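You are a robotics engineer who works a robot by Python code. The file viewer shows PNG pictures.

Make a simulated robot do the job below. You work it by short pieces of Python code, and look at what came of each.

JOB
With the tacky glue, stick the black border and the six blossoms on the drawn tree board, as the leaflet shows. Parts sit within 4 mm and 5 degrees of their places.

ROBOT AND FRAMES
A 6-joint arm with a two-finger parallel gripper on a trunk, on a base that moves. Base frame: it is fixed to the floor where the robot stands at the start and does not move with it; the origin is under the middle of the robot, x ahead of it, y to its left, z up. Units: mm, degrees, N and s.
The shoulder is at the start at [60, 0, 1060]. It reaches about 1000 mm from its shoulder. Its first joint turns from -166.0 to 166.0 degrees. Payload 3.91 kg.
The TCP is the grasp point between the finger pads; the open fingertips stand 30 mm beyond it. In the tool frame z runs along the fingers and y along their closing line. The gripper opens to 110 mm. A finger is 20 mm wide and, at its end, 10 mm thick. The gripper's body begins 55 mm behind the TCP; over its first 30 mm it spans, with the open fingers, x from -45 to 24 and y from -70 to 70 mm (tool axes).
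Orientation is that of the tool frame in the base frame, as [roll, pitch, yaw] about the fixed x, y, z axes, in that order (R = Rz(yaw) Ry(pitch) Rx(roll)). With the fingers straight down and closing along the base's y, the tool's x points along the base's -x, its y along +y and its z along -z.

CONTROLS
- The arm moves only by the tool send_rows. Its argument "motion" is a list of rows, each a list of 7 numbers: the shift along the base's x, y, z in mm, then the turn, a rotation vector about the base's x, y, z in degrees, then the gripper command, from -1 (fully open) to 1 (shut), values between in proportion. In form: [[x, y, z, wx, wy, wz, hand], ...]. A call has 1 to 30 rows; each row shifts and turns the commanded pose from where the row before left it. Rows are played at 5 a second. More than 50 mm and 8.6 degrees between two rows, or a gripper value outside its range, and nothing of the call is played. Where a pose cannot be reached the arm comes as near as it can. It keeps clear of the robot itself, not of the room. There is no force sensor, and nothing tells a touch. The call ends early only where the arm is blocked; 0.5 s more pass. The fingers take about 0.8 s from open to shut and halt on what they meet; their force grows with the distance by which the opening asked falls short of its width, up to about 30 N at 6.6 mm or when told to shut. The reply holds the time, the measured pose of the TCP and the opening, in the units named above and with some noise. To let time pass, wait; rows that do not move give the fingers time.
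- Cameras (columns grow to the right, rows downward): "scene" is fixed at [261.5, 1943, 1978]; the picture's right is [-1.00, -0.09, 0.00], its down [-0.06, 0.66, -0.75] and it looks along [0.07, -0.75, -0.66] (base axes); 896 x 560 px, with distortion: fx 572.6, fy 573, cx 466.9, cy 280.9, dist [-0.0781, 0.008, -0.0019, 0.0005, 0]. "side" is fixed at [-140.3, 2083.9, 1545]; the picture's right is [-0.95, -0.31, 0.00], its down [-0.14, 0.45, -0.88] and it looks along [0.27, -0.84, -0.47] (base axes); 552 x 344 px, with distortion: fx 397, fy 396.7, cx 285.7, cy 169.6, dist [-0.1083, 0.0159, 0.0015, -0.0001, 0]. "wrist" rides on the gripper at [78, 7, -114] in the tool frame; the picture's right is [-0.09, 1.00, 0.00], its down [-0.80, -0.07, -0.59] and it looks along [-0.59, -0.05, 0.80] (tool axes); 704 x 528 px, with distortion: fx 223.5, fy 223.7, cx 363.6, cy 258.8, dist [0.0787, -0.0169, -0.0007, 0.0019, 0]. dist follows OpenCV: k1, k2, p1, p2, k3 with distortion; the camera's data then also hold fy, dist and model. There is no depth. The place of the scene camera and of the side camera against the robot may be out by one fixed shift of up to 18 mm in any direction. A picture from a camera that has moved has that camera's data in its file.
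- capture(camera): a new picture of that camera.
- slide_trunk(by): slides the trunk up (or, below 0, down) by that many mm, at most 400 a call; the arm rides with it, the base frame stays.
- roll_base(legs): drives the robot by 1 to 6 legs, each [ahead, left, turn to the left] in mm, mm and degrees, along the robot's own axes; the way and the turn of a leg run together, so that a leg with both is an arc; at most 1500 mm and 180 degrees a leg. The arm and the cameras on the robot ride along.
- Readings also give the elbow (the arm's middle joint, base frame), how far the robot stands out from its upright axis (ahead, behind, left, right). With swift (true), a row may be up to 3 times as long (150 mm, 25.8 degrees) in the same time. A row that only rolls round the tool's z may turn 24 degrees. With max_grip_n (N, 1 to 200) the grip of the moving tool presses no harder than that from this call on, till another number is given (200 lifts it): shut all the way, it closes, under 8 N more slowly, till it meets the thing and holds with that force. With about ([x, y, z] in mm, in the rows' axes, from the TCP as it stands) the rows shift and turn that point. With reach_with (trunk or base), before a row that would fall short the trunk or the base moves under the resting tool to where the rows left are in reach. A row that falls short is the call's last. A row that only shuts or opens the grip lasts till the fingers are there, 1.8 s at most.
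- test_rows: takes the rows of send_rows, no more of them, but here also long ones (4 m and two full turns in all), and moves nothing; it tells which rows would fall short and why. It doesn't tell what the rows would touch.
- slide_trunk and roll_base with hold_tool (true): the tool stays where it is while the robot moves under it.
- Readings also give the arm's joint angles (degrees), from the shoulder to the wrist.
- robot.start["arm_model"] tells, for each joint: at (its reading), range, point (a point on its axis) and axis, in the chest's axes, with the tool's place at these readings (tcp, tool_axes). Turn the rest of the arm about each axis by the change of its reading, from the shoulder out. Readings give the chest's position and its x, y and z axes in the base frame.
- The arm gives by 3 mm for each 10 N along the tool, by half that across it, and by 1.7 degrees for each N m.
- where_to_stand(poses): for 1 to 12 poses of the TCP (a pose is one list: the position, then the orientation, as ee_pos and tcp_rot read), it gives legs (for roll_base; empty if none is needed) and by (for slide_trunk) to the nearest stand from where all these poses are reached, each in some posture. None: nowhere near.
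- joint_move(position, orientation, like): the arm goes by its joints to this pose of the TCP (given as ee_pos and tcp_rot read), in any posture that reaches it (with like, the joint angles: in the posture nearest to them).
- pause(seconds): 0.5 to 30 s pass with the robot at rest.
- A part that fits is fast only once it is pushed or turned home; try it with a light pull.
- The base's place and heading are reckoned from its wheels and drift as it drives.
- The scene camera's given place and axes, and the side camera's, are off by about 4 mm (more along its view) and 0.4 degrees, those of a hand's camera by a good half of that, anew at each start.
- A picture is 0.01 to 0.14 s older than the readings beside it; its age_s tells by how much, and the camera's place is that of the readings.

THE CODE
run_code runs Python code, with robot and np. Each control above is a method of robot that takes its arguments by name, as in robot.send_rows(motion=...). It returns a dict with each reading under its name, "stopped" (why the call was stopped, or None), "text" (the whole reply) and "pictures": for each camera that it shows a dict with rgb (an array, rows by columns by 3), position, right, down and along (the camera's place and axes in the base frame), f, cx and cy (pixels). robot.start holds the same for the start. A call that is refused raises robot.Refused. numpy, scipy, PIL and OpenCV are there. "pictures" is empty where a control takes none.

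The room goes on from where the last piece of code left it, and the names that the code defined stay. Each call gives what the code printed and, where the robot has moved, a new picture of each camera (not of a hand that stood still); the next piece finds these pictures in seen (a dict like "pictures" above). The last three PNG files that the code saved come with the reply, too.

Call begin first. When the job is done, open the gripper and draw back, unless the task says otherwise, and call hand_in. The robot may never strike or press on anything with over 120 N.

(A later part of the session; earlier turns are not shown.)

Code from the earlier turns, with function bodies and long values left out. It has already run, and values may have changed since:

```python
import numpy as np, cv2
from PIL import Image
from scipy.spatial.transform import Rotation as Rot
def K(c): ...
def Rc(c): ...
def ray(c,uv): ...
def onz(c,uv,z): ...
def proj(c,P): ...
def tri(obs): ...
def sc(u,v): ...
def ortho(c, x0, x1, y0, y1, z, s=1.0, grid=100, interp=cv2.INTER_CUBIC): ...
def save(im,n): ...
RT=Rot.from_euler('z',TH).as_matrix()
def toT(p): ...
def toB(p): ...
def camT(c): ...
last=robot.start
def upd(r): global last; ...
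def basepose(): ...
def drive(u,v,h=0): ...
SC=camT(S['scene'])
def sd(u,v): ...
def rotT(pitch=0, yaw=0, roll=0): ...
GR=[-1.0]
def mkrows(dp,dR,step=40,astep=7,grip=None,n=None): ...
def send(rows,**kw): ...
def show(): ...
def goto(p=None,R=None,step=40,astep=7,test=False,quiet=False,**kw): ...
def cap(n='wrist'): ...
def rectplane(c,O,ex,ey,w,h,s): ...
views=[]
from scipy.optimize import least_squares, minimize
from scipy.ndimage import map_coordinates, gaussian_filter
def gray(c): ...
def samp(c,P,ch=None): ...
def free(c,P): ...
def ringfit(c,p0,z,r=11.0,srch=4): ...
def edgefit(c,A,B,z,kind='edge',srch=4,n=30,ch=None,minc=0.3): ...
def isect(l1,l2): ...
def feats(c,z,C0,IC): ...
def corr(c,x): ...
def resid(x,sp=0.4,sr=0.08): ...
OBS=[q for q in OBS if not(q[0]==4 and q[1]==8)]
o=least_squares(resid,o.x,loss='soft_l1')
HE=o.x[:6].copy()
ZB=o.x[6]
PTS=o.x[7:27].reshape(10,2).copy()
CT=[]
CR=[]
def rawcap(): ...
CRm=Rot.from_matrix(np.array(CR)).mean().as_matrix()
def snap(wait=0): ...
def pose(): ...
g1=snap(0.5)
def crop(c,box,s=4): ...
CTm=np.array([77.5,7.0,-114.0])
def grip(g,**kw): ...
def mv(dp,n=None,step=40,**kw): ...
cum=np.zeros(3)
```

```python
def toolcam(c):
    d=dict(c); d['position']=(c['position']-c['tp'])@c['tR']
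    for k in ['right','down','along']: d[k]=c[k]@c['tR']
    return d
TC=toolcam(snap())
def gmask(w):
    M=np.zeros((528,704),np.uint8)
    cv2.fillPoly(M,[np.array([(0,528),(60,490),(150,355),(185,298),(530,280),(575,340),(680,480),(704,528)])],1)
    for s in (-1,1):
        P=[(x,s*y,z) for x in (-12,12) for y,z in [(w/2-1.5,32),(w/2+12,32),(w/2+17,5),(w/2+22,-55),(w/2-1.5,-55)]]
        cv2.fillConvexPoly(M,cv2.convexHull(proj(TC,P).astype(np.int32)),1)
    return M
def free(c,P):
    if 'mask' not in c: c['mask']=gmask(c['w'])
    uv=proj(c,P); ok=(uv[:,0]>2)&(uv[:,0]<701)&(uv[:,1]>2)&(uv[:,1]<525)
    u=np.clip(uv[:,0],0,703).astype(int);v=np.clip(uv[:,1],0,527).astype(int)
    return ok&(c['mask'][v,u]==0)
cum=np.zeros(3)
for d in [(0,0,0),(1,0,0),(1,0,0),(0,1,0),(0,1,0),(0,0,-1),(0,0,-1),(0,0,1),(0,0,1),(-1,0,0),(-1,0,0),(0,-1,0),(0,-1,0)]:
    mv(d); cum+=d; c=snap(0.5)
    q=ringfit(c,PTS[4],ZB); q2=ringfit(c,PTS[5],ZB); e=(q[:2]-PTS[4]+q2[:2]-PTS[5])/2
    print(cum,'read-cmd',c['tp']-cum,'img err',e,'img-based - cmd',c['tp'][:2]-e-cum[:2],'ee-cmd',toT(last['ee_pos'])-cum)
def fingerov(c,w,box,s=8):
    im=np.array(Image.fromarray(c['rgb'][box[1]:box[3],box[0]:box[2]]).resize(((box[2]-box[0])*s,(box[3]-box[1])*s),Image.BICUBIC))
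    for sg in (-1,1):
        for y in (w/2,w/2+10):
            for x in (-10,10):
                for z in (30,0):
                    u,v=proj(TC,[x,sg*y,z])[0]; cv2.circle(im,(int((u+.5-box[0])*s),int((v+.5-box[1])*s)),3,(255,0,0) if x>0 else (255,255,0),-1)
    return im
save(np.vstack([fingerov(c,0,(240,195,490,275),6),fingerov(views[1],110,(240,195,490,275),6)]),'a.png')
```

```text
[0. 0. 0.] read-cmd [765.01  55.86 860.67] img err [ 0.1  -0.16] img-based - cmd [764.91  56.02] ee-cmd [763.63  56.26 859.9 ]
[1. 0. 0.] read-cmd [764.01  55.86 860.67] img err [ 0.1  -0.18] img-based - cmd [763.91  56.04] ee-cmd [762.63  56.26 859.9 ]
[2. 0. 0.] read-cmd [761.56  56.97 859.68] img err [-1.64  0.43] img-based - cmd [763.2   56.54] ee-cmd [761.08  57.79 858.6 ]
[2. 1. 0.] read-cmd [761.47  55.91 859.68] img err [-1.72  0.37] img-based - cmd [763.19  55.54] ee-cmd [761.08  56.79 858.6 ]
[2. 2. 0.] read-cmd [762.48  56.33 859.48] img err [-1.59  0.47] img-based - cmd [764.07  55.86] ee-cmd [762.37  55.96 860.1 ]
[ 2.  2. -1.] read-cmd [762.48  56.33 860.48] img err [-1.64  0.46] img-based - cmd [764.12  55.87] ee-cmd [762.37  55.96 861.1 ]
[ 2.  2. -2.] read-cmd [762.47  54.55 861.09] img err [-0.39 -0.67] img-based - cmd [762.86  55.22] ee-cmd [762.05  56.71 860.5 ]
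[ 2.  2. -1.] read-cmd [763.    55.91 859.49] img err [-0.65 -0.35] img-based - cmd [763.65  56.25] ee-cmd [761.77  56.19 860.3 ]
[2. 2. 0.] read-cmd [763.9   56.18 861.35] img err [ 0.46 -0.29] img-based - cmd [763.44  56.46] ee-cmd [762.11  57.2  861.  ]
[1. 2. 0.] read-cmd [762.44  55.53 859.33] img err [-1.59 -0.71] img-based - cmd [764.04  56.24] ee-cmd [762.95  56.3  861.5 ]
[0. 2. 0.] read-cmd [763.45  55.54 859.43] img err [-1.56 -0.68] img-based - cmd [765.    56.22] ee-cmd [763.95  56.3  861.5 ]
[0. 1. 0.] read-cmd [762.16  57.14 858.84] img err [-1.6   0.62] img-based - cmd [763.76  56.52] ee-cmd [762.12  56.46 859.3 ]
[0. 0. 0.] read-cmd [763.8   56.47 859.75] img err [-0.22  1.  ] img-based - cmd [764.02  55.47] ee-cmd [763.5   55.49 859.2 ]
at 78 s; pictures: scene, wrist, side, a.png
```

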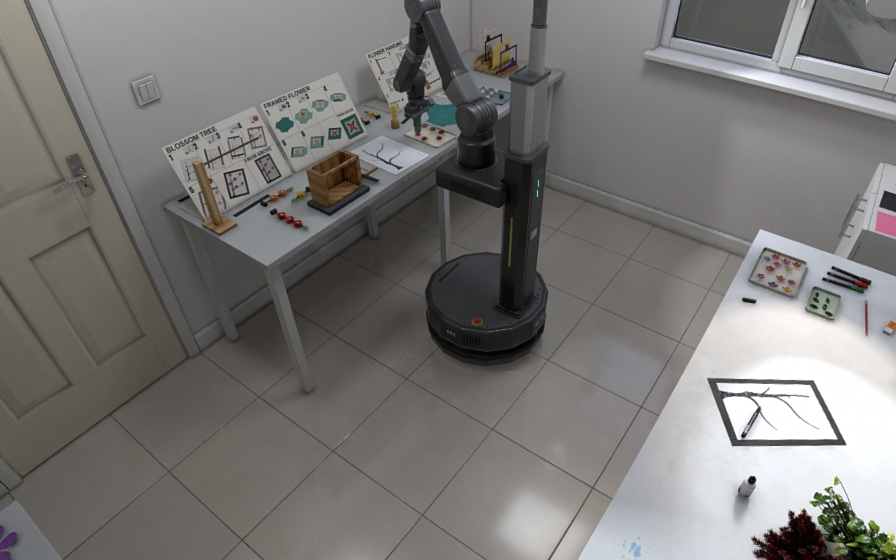

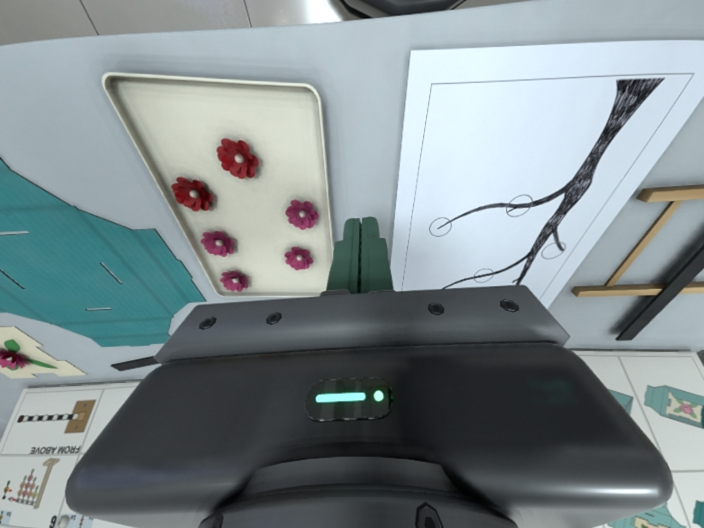

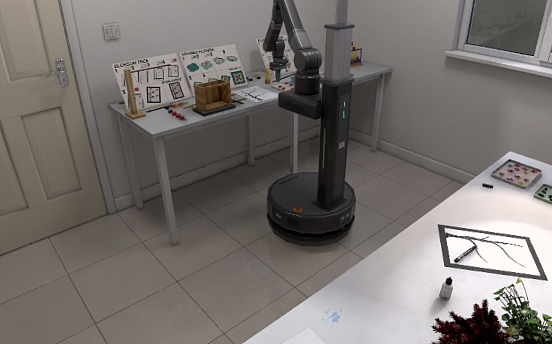

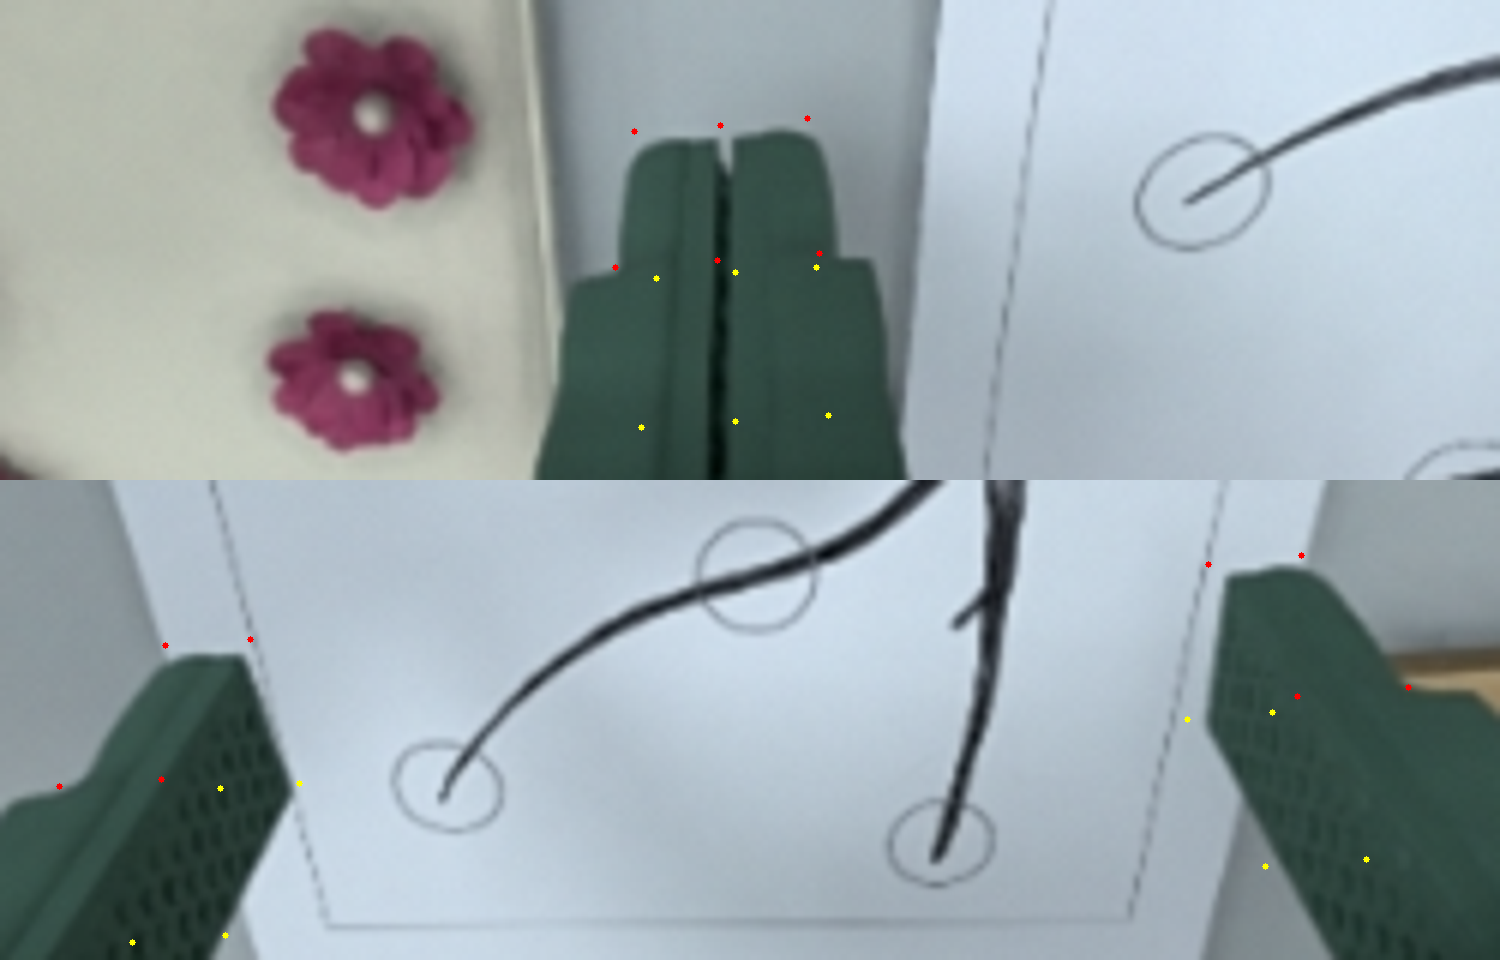

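```python
CMD={}
def readings():
    p,R=pose(); p2=toT(last['ee_pos']); R2=RT.T@Rot.from_euler('xyz',last['tcp_rot'],degrees=True).as_matrix()
    return (p+p2)/2, Rot.from_matrix(np.array([R,R2])).mean().as_matrix()
def sync():
    CMD['p'],CMD['R']=readings(); ERR.clear()
ERR=[]
def send(rows,**kw):
    for i in range(0,len(rows),30):
        ch=rows[i:i+30]
        r=upd(robot.send_rows(motion=ch,**kw))
        if r.get('stopped') or 'short' in r['text']:
            print(r['text']); sync(); raise RuntimeError('stopped')
        for q in ch:
            CMD['p']=CMD['p']+toT(q[:3]); CMD['R']=Rot.from_rotvec(toT(q[3:6]),degrees=True).as_matrix()@CMD['R']
    return r
def err():
    p,R=readings(); return np.r_[p-CMD['p'],Rot.from_matrix(R@CMD['R'].T).as_rotvec(degrees=True)]
def show(log=False):
    e=err(); R=CMD['R']
    if log: ERR.append(e)
    print('t',last['clock'],'cmd',CMD['p'],'yaw %.1f'%np.degrees(np.arctan2(-R[0,1],R[1,1])),'err',e,'w',last['width'],'J',last['joint angles'])
def absorb():
    e=np.mean(ERR,0); print('absorb',e,len(ERR)); CMD['p']=CMD['p']+e[:3]; CMD['R']=Rot.from_rotvec(e[3:],degrees=True).as_matrix()@CMD['R']; ERR.clear()
def goto(p=None,R=None,step=40,astep=7,test=False,quiet=False,log=True,**kw):
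    p0,R0=CMD['p'],CMD['R']
    p=p0 if p is None else np.array(p,float); R=R0 if R is None else R
    rows=mkrows(p-p0,R@R0.T,step,astep)
    if test:
        print(robot.test_rows(motion=rows[:30])['text']); return
    r=send(rows,**kw)
    if not quiet: show(log)
    return r
sync()
for z in (850,840,830,820,812,806): goto([760,55,z],rotT(0))
absorb()
goto([760,55,803],rotT(0))
for z in np.arange(801,785,-2):
    goto([760,55,z],log=False); 
    if err()[2]>3.5: break
goto([760,55,830])
```

```text
t 78.9 cmd [760.  55. 850.] yaw -0.0 err [-1.12 -0.61 -0.29  0.   -0.08  0.02] w 0.0 J [10.8, 46.6, 0.0, 103.2, 0.2, 30.0, -11.2]
t 79.4 cmd [760.  55. 840.] yaw 0.0 err [-0.15 -0.12  0.53  0.07 -0.06 -0.02] w 0.0 J [10.8, 47.9, 0.0, 103.1, 0.3, 28.9, -11.3]
t 80.7 cmd [760.  55. 830.] yaw 0.0 err [ 0.85 -0.14  0.59  0.05 -0.03 -0.01] w 0.0 J [10.8, 49.4, 0.0, 102.9, 0.3, 27.6, -11.2]
t 81.3 cmd [760.  55. 820.] yaw 0.0 err [ 1.04 -0.92 -1.34  0.08  0.04 -0.03] w 0.0 J [10.7, 50.9, 0.0, 102.7, 0.3, 26.2, -11.1]
t 81.9 cmd [760.  55. 812.] yaw 0.0 err [ 1.03  0.56 -0.06  0.1   0.   -0.05] w 0.0 J [10.7, 52.1, 0.0, 102.5, 0.3, 25.3, -11.2]
t 82.6 cmd [760.  55. 806.] yaw 0.0 err [-0.28 -0.25 -0.44  0.06 -0.05 -0.03] w 0.0 J [10.7, 52.8, 0.0, 102.6, 0.3, 24.5, -11.2]
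absorb [ 0.23 -0.25 -0.17  0.06 -0.03 -0.02] 6
t 83.1 cmd [760.  55. 803.] yaw 0.0 err [ 0.96  1.64  0.5   0.06 -0.04  0.02] w 0.0 J [10.6, 53.1, 0.0, 102.5, 0.3, 24.2, -11.0]
t 83.6 cmd [760.  55. 801.] yaw 0.0 err [ 0.79 -0.14  1.15  0.09  0.01 -0.08] w 0.0 J [10.7, 53.4, 0.0, 102.4, 0.3, 24.1, -11.2]
t 84.3 cmd [760.  55. 799.] yaw 0.0 err [-0.28  1.    0.06  0.07 -0.01 -0.05] w 0.0 J [10.6, 53.8, 0.0, 102.5, 0.3, 23.6, -11.1]
t 84.7 cmd [760.  55. 797.] yaw 0.0 err [-0.16 -0.17 -0.62  0.06 -0.02 -0.03] w 0.0 J [10.8, 54.0, 0.0, 102.4, 0.3, 23.5, -11.3]
t 85.2 cmd [760.  55. 795.] yaw 0.0 err [-0.19 -0.84  0.67  0.03 -0.05 -0.03] w 0.0 J [10.8, 54.2, 0.0, 102.4, 0.3, 23.2, -11.3]
t 85.8 cmd [760.  55. 793.] yaw 0.0 err [-1.04  1.03  0.23  0.02 -0.06 -0.01] w 0.0 J [10.7, 54.5, 0.0, 102.4, 0.3, 23.0, -11.2]
t 86.4 cmd [760.  55. 791.] yaw 0.0 err [-0.09 -0.06  0.66  0.05 -0.   -0.04] w 0.0 J [10.7, 54.8, 0.0, 102.3, 0.3, 22.8, -11.2]
t 86.8 cmd [760.  55. 789.] yaw 0.0 err [-0.45 -0.87  1.5   0.05  0.05 -0.05] w 0.0 J [10.8, 55.0, 0.0, 102.3, 0.3, 22.5, -11.3]
t 87.2 cmd [760.  55. 787.] yaw 0.0 err [-0.37 -0.93  3.44  0.03 -0.11  0.  ] w 0.0 J [10.8, 55.1, 0.0, 102.4, 0.3, 22.4, -11.3]
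t 88.1 cmd [760.  55. 830.] yaw 0.0 err [-1.38  0.44 -0.04  0.05 -0.05 -0.01] w 0.0 J [10.8, 49.4, 0.0, 103.0, 0.3, 27.4, -11.3]
at 88 s; pictures: scene, wrist, side
```

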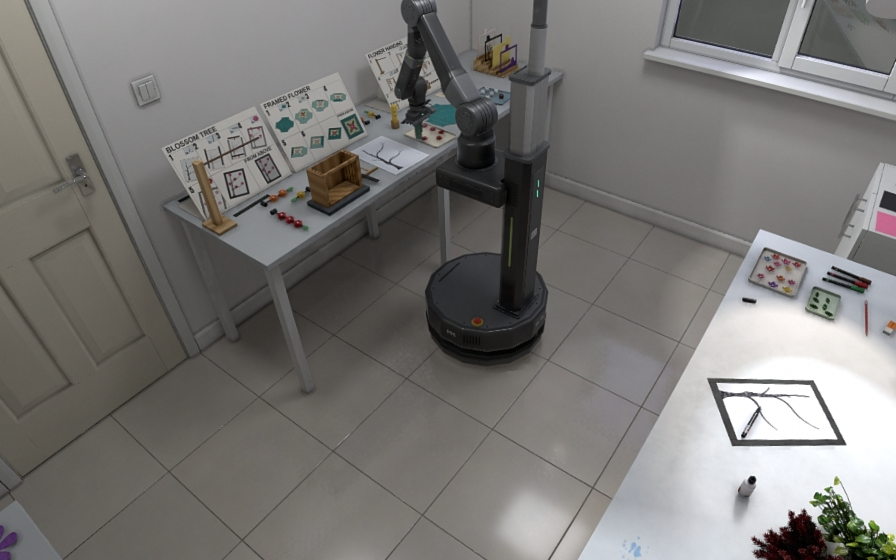

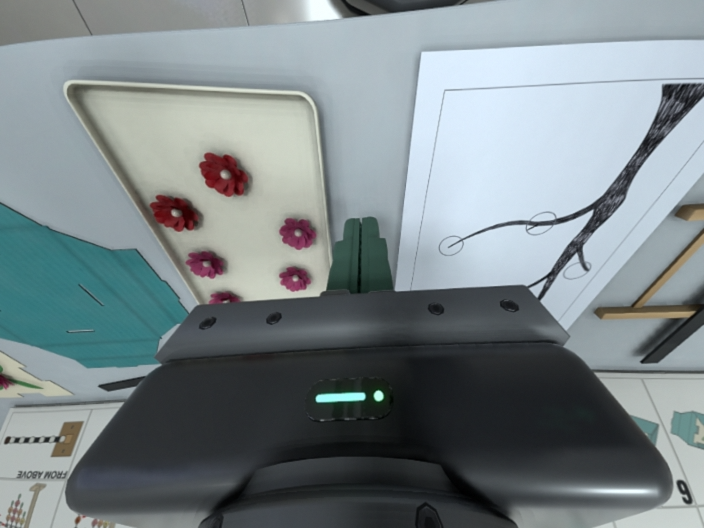

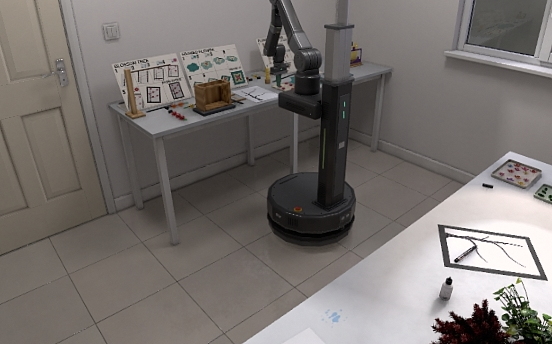

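```python
ZT=790.7; ZTAB=761.5
def wg(w): return float(np.clip(1-2*w/110,-1,1))
goto([780,55,960])
grip(wg(40))
drive(320,80); sync()
goto([900,-200,960],rotT(0,-79))
goto([990,-227,890],rotT(0,-79))
c=snap(0.5)
save(ortho(c,880,1120,-420,20,764,3,grid=50),'a.png')
```

```text
t 89.5 cmd [780.  55. 960.] yaw 0.0 err [ 0.1   0.65  0.19  0.06 -0.03 -0.05] w 0.0 J [10.1, 34.2, 0.0, 97.7, 0.2, 48.1, -10.4]
width 39.9
base [321.43  78.84  -0.4 ]
t 94.9 cmd [ 900. -200.  960.] yaw -79.0 err [ 0.54 -0.46 -2.58 -0.24 -0.02 -0.31] w 39.9 J [21.7, 49.3, 0.0, 69.0, -0.2, 61.6, 57.4]
t 96.0 cmd [ 990. -227.  890.] yaw -79.0 err [-0.74  0.65 -1.01 -0.21  0.07 -0.1 ] w 39.9 J [20.9, 65.1, 0.0, 48.7, -0.3, 66.0, 58.0]
at 97 s; pictures: scene, wrist, side, a.png
```

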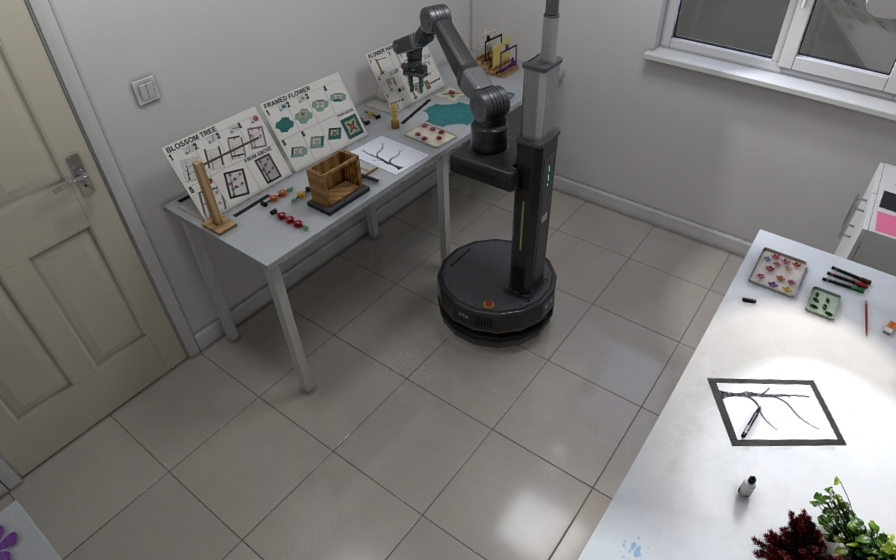

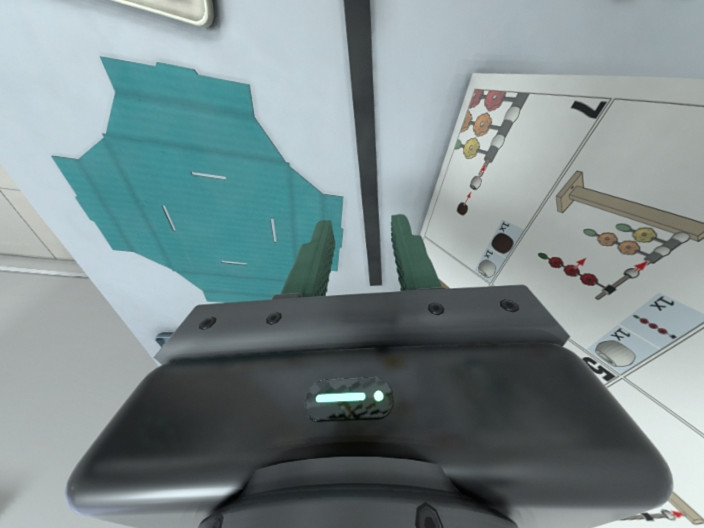

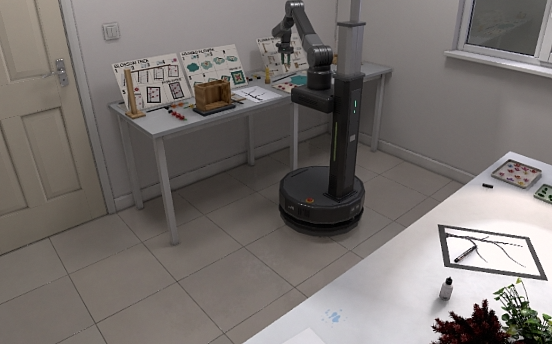

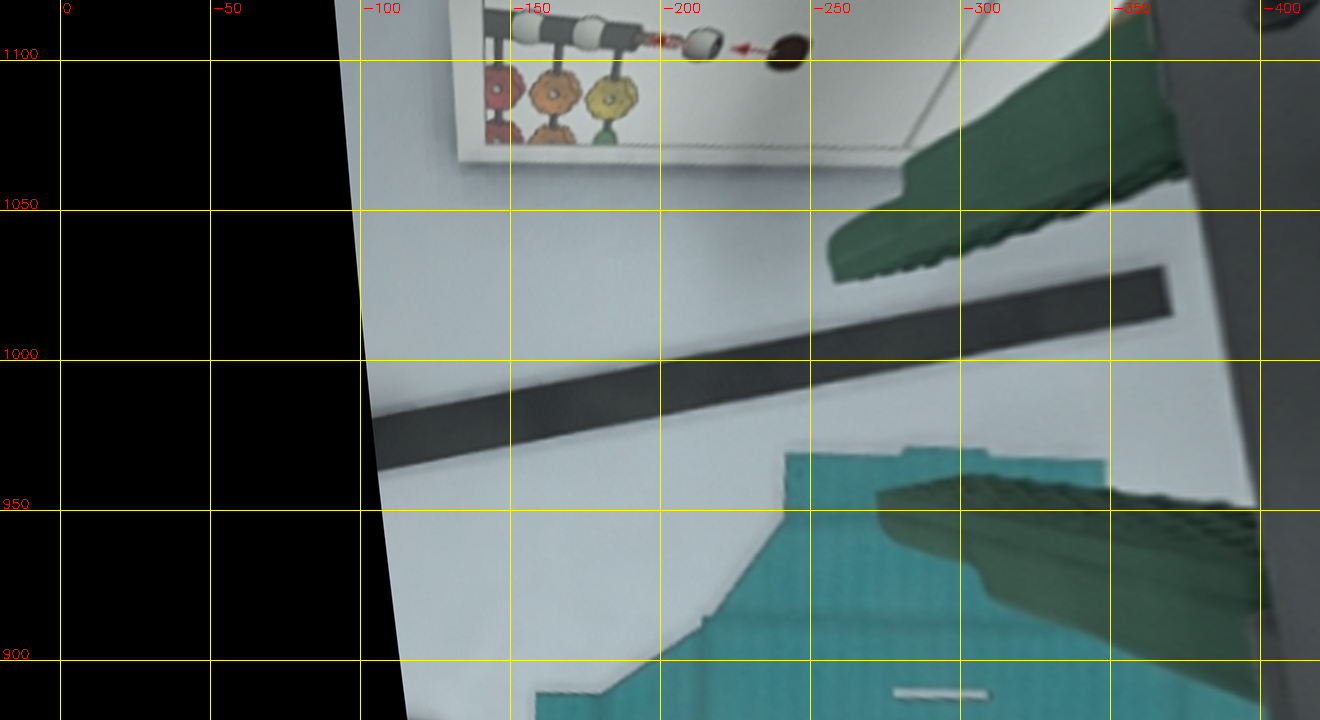

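```python
def stripfit(c,p,ang,L,z,frac=(-.45,.45),srch=5):
    t=np.array([np.cos(np.radians(ang)),np.sin(np.radians(ang))]); n=np.array([-t[1],t[0]]); p=np.array(p[:2],float)
    l1=edgefit(c,p+t*L*frac[0]+n*8.5,p+t*L*frac[1]+n*8.5,z,'up',srch=srch,n=40,minc=.2)
    l2=edgefit(c,p+t*L*frac[0]-n*8.5,p+t*L*frac[1]-n*8.5,z,'down',srch=srch,n=40,minc=.2)
    d=(l1[1]+l2[1]);d/=np.linalg.norm(d); t=d[:2]; n=np.array([-t[1],t[0]])
    o1=(l1[0][:2]-p)@n;o2=(l2[0][:2]-p)@n; p=p+n*(o1+o2)/2
    ends=[]
    for sg in (-1,1):
        s=np.arange(L/2-20,L/2+20,0.1); P=np.c_[p+sg*s[:,None]*t,np.full(len(s),z)]
        if not free(c,P[120:280]).all(): ends.append(None); continue
        v=np.nanmean([samp(c,P+np.r_[n*k,0]) for k in (-4,-2,0,2,4)],0); v=np.where(np.isnan(v),v[200],v); g=np.gradient(gaussian_filter(v,5)); g[~free(c,P)]=0
        ends.append(sg*s[np.argmax(g)])
    if ends[0] is not None and ends[1] is not None: m=(ends[0]+ends[1])/2
    elif ends[0] is not None: m=ends[0]+L/2
    elif ends[1] is not None: m=ends[1]-L/2
    else: m=0
    p=p+t*m; a=np.degrees(np.arctan2(t[1],t[0]))
    print('strip',p,'ang %.2f w %.2f'%(a,o1-o2),'ends',ends)
    return p,a
sp,sa=stripfit(c,[994.6,-223.7],-79,297,764)
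grip(wg(31))
goto([*sp,850],rotT(0,sa)); goto([*sp,830]); goto([*sp,815]); absorb(); goto([*sp,805])
c=snap(0.5); print(c['tp']); sp2,sa2=stripfit(c,sp,sa,297,764,frac=(-.3,.3))
save(crop(c,(230,100,490,310),5),'a.png')
```

```text
strip [ 995.03 -223.62] ang -78.98 w 17.85 ends [None, None]
width 31.0
t 98.2 cmd [ 995.03 -223.62  850.  ] yaw -79.0 err [-0.37 -0.75  0.1  -0.1   0.12 -0.17] w 31.0 J [20.5, 68.6, 0.0, 48.0, -0.2, 63.3, 58.4]
t 98.8 cmd [ 995.03 -223.62  830.  ] yaw -79.0 err [-0.87 -1.55 -0.09 -0.15  0.16 -0.1 ] w 31.0 J [20.6, 70.4, 0.0, 47.9, -0.2, 61.7, 58.3]
t 99.3 cmd [ 995.03 -223.62  815.  ] yaw -79.0 err [-0.21 -0.31  0.36 -0.15  0.13 -0.11] w 31.0 J [20.6, 71.7, 0.0, 47.8, -0.2, 60.4, 58.3]
absorb [-0.33 -0.49 -0.64 -0.17  0.09 -0.16] 5
t 100.0 cmd [ 995.03 -223.62  805.  ] yaw -79.1 err [-0.65 -0.18 -0.11  0.04 -0.    0.05] w 31.0 J [20.6, 72.6, 0.0, 47.6, -0.2, 59.7, 58.4]
[ 993.96 -223.83  805.28]
strip [ 995.22 -223.58] ang -78.96 w 17.97 ends [None, None]
at 101 s; pictures: scene, wrist, side, a.png
```

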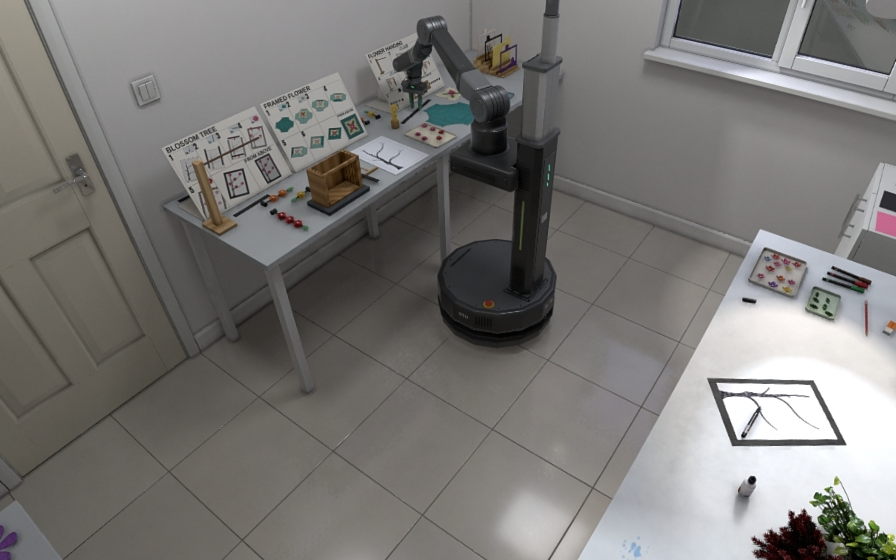

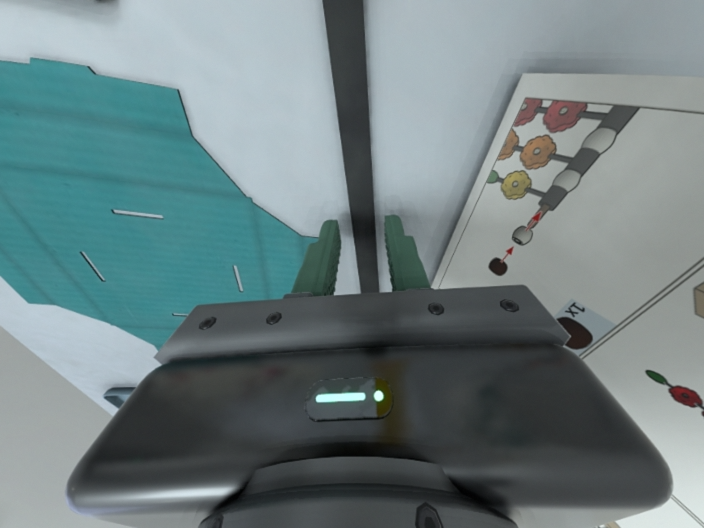

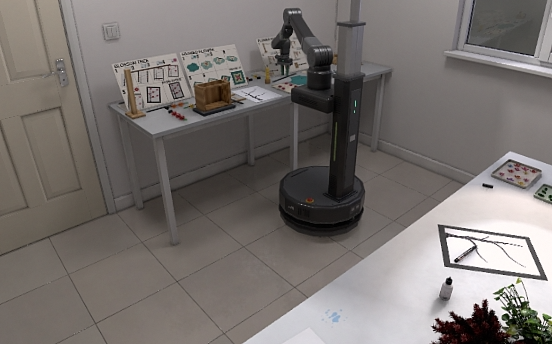

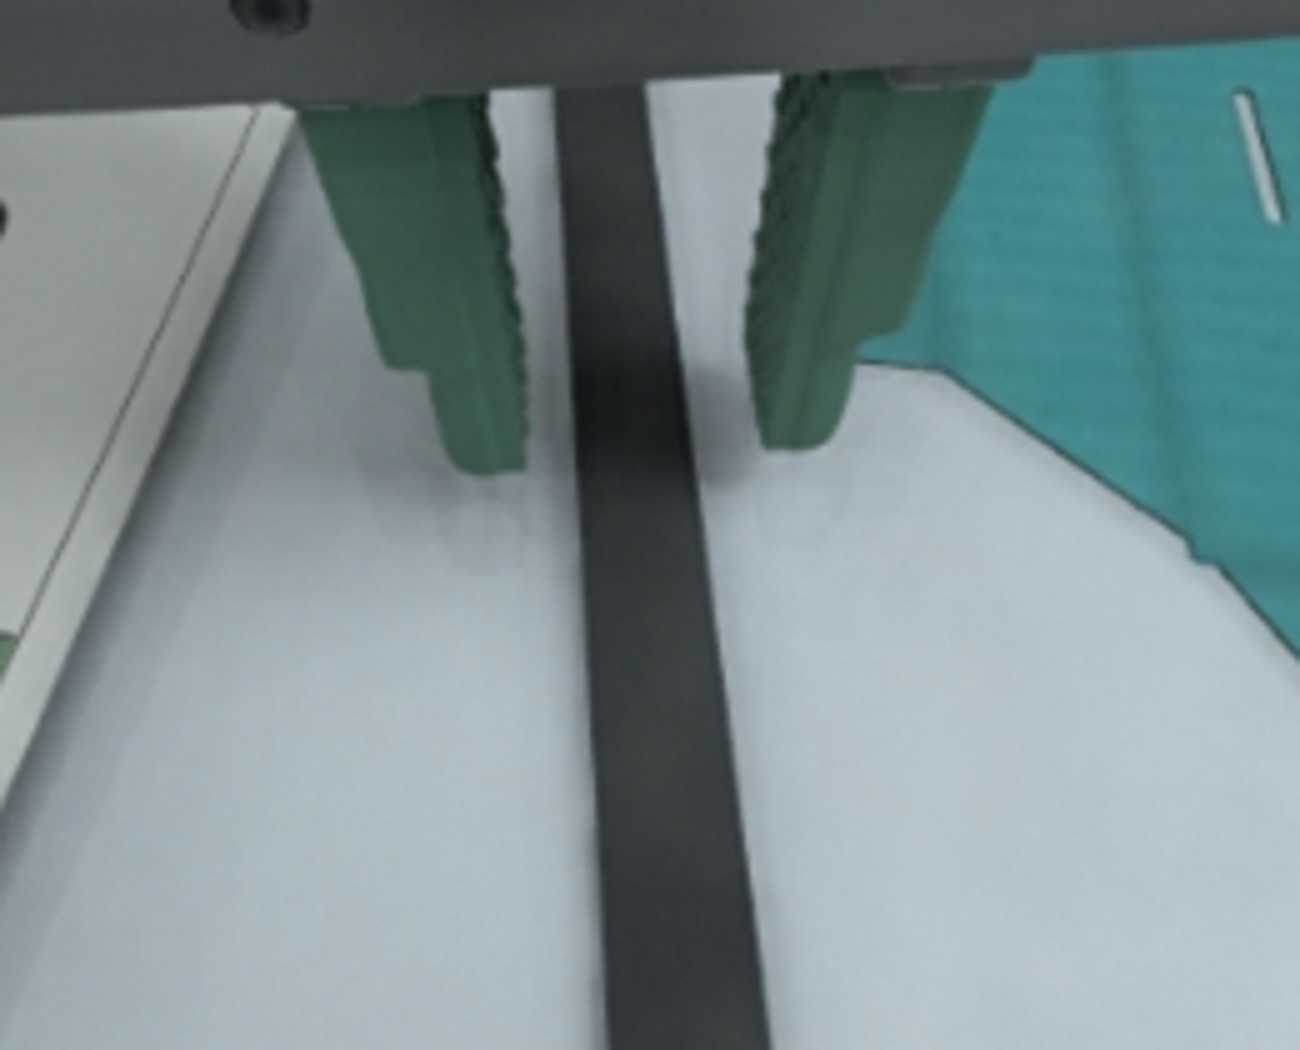

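```python
for z in (794,792,790,788,786.5):
    goto([*sp2,z],log=False)
e=err()[2]; zc=786.5+e; print('contact',zc)
goto([*sp2,min(zc,792)-0.3],log=False)
grip(1,max_grip_n=12)
c0=snap(0.5)
goto([*sp2,800],step=5); goto([*sp2,830],step=15)
c=snap(0.5)
save(np.hstack([crop(c0,(280,100,440,310),5),crop(c,(280,100,440,310),5)]),'a.png')
```

```text
t 101.2 cmd [ 995.22 -223.58  794.  ] yaw -79.1 err [ 0.11 -0.58  0.4   0.06  0.07  0.05] w 31.0 J [20.5, 73.8, 0.0, 47.1, -0.2, 59.0, 58.4]
t 101.9 cmd [ 995.22 -223.58  792.  ] yaw -79.1 err [ 0.26 -0.9   0.48  0.07  0.08  0.01] w 31.0 J [20.5, 74.0, 0.0, 47.0, -0.2, 58.9, 58.4]
t 102.3 cmd [ 995.22 -223.58  790.  ] yaw -79.1 err [ 0.54  0.79 -0.51  0.04  0.02  0.03] w 30.8 J [20.5, 74.1, 0.0, 47.1, -0.2, 58.7, 58.5]
t 102.6 cmd [ 995.22 -223.58  788.  ] yaw -79.1 err [ 0.61  0.81  1.43  0.06 -0.06  0.04] w 30.7 J [20.5, 74.1, 0.0, 47.1, -0.1, 58.7, 58.4]
t 102.9 cmd [ 995.22 -223.58  786.5 ] yaw -79.1 err [ 0.57  0.75  2.96  0.07 -0.07  0.04] w 30.7 J [20.5, 74.2, 0.0, 47.0, -0.1, 58.7, 58.4]
contact 789.458477660927
t 103.3 cmd [ 995.22 -223.58  789.16] yaw -79.1 err [ 0.63  0.79  0.27  0.13  0.01 -0.01] w 30.6 J [20.5, 74.2, 0.0, 47.0, -0.1, 58.8, 58.4]
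width 17.4
t 106.1 cmd [ 995.22 -223.58  800.  ] yaw -79.1 err [0.41 0.73 0.53 0.19 0.14 0.03] w 17.4 J [20.5, 73.2, 0.0, 47.1, 0.0, 59.8, 58.3]
t 107.4 cmd [ 995.22 -223.58  830.  ] yaw -79.1 err [ 1.05 -0.25  0.93  0.15  0.2   0.04] w 17.4 J [20.6, 70.6, 0.0, 47.2, 0.0, 62.2, 58.2]
at 108 s; pictures: scene, wrist, side, a.png
```

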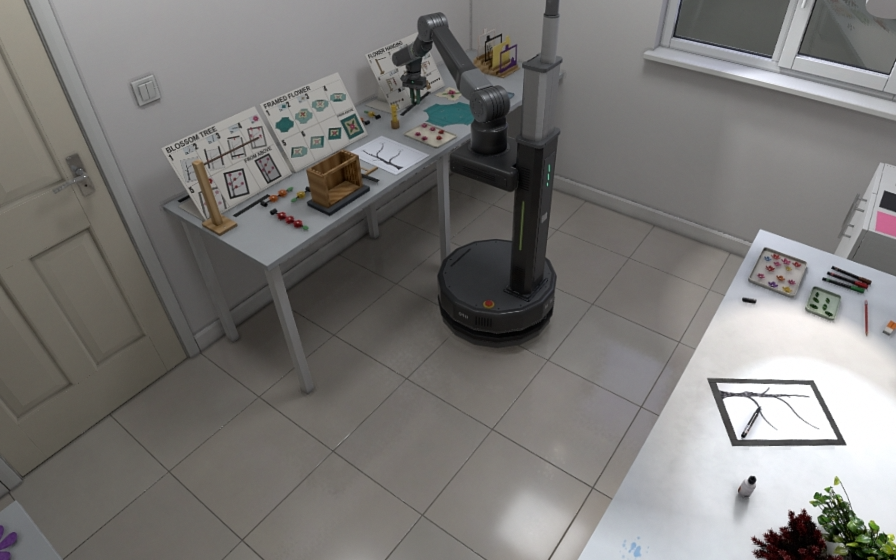

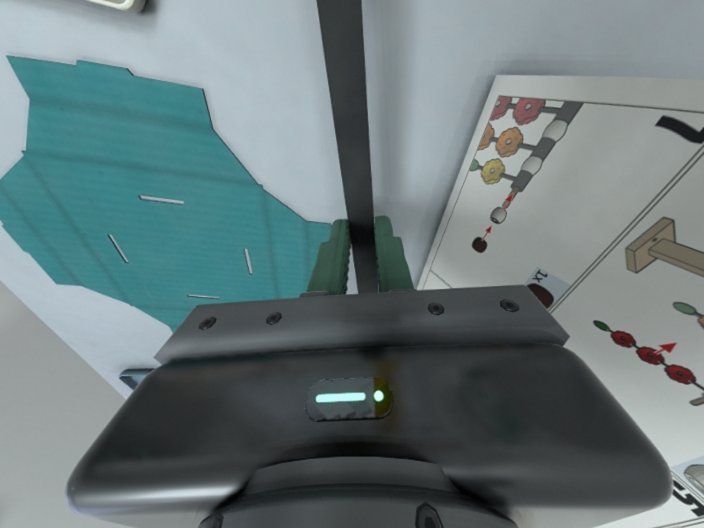

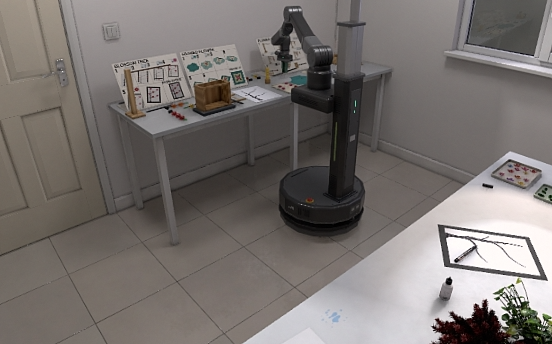

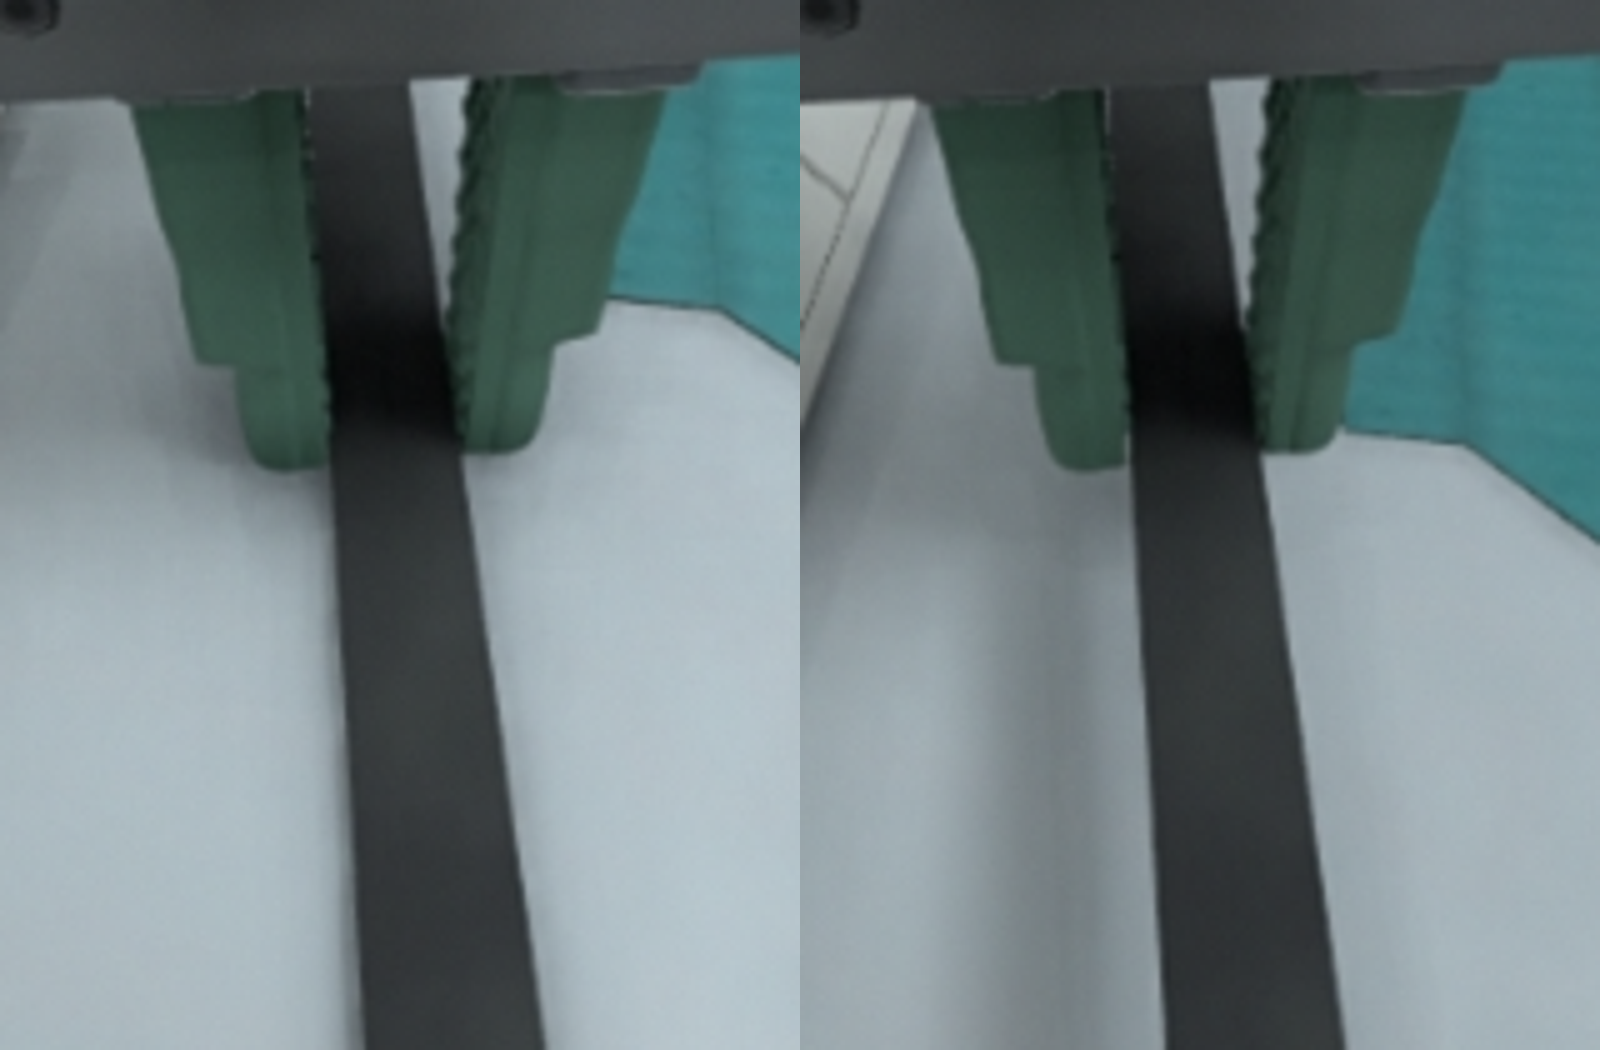

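```python
goto([970,-224,960],step=25)
goto([860,-100,960],step=30)
goto([822,48,960],rotT(0,-4.3),step=30,astep=6)
goto([822,48,850],step=30)
c=snap(0.5)
save(ortho(c,640,1020,-160,320,764,3,grid=50),'a.png')
```

```text
t 109.6 cmd [ 970. -224.  960.] yaw -79.1 err [-1.26  0.53 -0.41  0.3   0.21  0.01] w 17.4 J [21.3, 57.6, 0.0, 51.8, 0.0, 70.7, 57.5]
t 111.3 cmd [ 860. -100.  960.] yaw -79.1 err [ 0.54  2.39 -0.14  0.16  0.18  0.03] w 17.4 J [12.8, 41.2, 0.0, 84.5, 0.0, 54.4, 66.0]
t 114.4 cmd [822.  48. 960.] yaw -4.3 err [-0.49  2.5   0.12  0.29  0.11  0.01] w 17.4 J [-4.7, 34.5, 0.0, 97.1, 0.4, 48.4, 8.5]
t 116.5 cmd [822.  48. 850.] yaw -4.3 err [-0.01  2.25  0.06  0.19  0.13  0.01] w 17.4 J [-4.6, 47.9, 0.0, 99.3, 0.5, 32.8, 8.3]
at 117 s; pictures: scene, wrist, side, a.png
```

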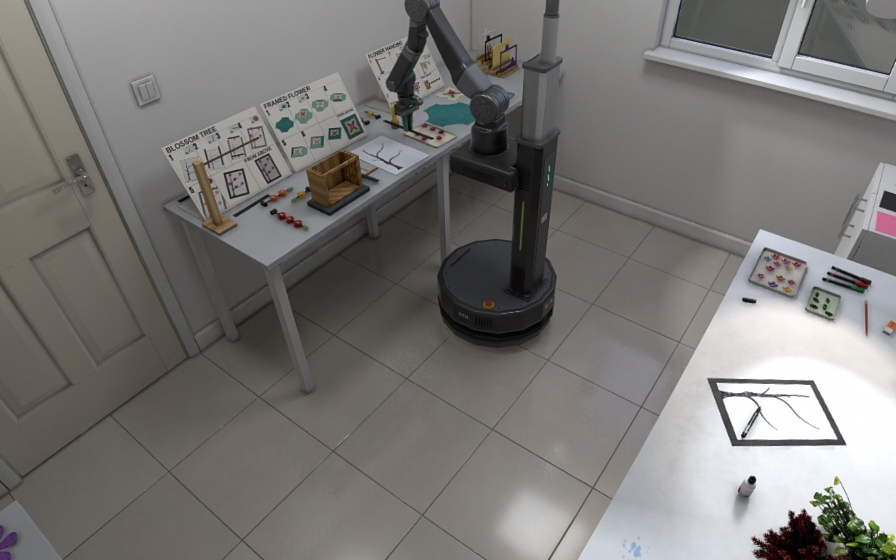

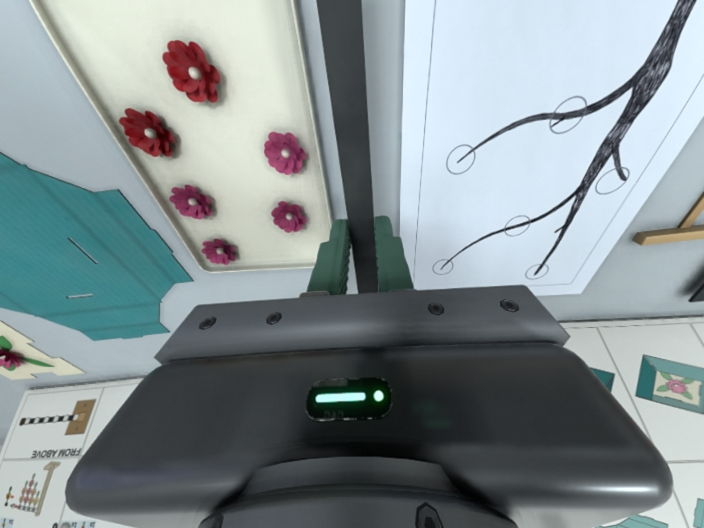

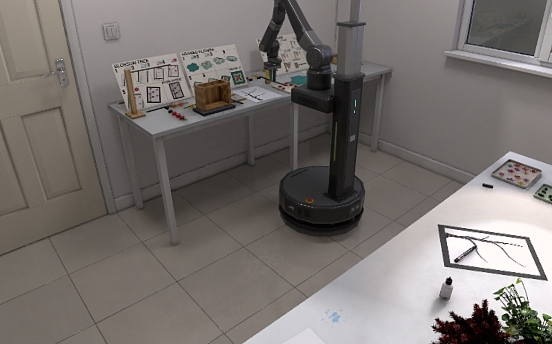

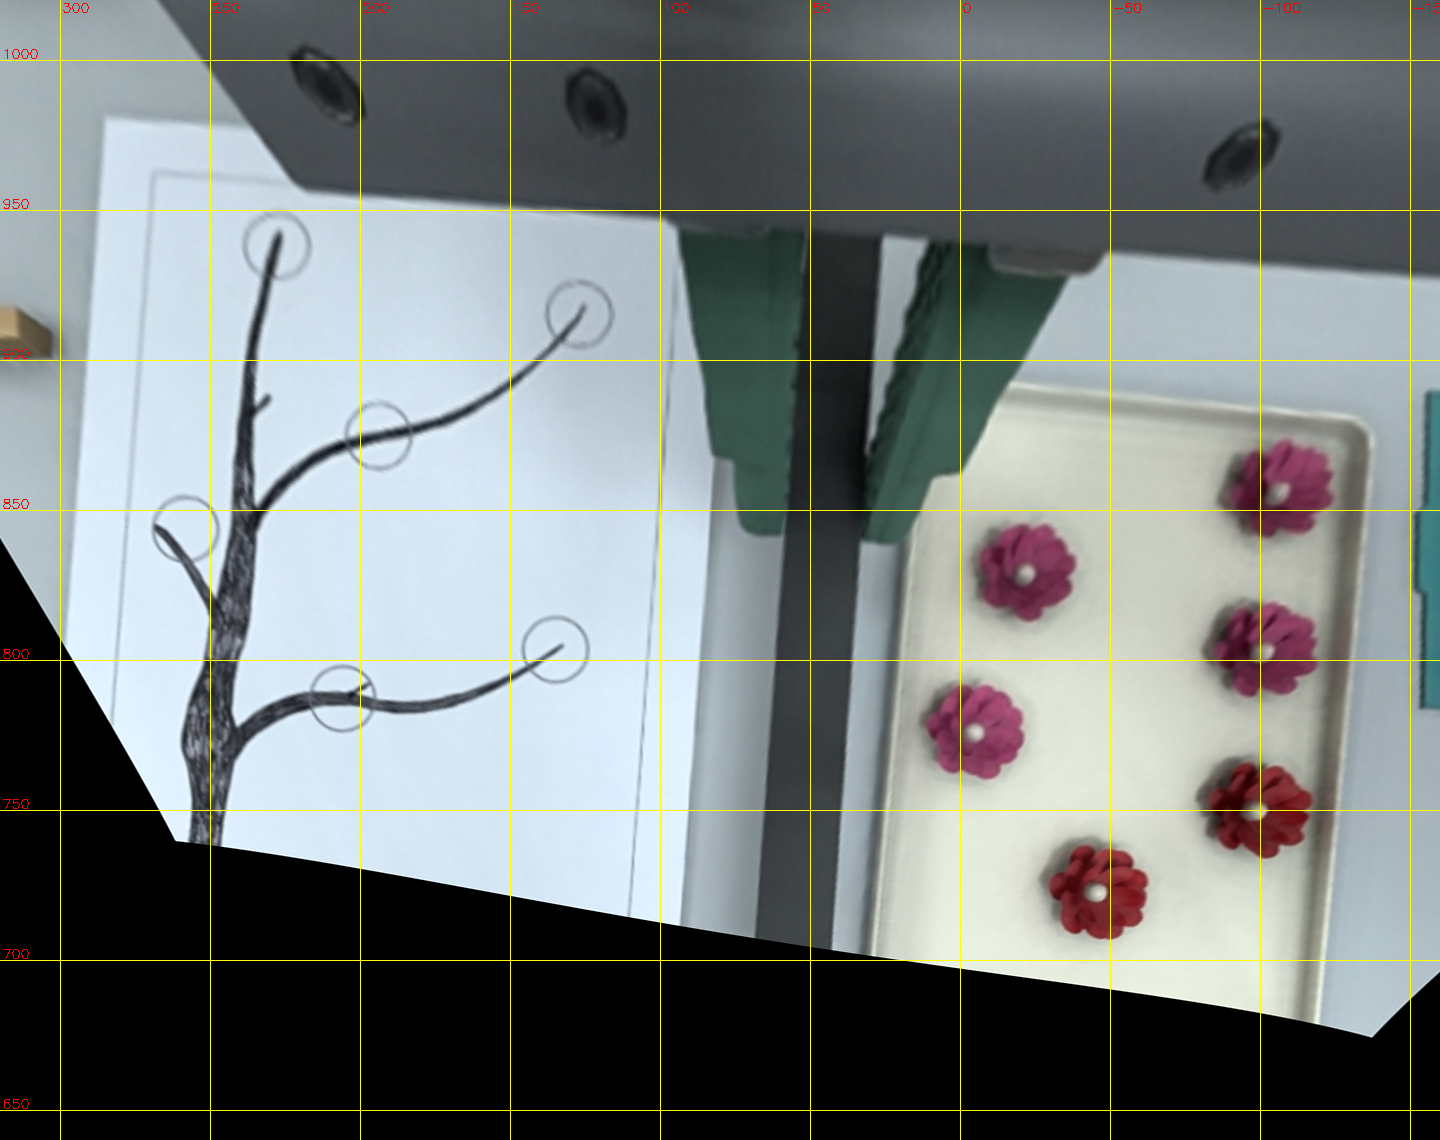

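```python
goto([822,48.5,805],step=20); goto([822,48.5,793],step=6); goto([822,48.5,790.3],step=3,log=False)
grip(wg(30))
goto([822,48.5,830],step=15); goto([800,60,980],rotT(0,0))
c=snap(0.5); sL1=stripfit(c,[822,50.5],-4.3,297,764)
print(robot.where_to_stand(poses=[[*toB([1255,960,800]).tolist(),*Rot.from_matrix(RT@rotT(40,-90)).as_euler('xyz',degrees=True).tolist()]])['text'])
save(ortho(SC,300,1500,800,2200,0,0.8),'a.png')
```

```text
t 117.9 cmd [822.   48.5 805. ] yaw -4.3 err [ 0.64  0.35 -0.85  0.14  0.2   0.01] w 17.4 J [-4.5, 54.0, 0.0, 98.8, 0.6, 27.3, 8.1]
t 118.8 cmd [822.   48.5 793. ] yaw -4.3 err [-0.18 -0.87 -0.04  0.25  0.23 -0.11] w 17.4 J [-4.4, 55.5, 0.0, 98.6, 0.6, 25.9, 8.0]
t 119.3 cmd [822.   48.5 790.3] yaw -4.3 err [-1.73 -0.27 -0.04  0.18  0.12 -0.08] w 17.4 J [-4.5, 55.8, 0.0, 98.7, 0.6, 25.4, 8.1]
width 30.6
t 121.1 cmd [822.   48.5 830. ] yaw -4.3 err [-0.64  2.03  1.33  0.2   0.12 -0.03] w 30.6 J [-4.7, 50.3, 0.0, 99.2, 0.5, 30.6, 8.4]
t 122.5 cmd [800.  60. 980.] yaw -0.0 err [-1.37  0.32  0.31  0.15 -0.07 -0.01] w 30.6 J [-6.3, 30.0, 0.0, 100.3, 0.2, 49.5, 5.9]
code20:11: RuntimeWarning: Mean of empty slice
  v=np.nanmean([samp(c,P+np.r_[n*k,0]) for k in (-4,-2,0,2,4)],0); v=np.where(np.isnan(v),v[200],v); g=np.gradient(gaussian_filter(v,5)); g[~free(c,P)]=0
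strip [821.76  48.53] ang -4.20 w 17.69 ends [np.float64(-148.19999999999888), np.float64(147.9999999999989)]
legs: [[300.0, 1200.0, 0.0]]
by: 0.0
at 123 s; pictures: scene, wrist, side, a.png
```

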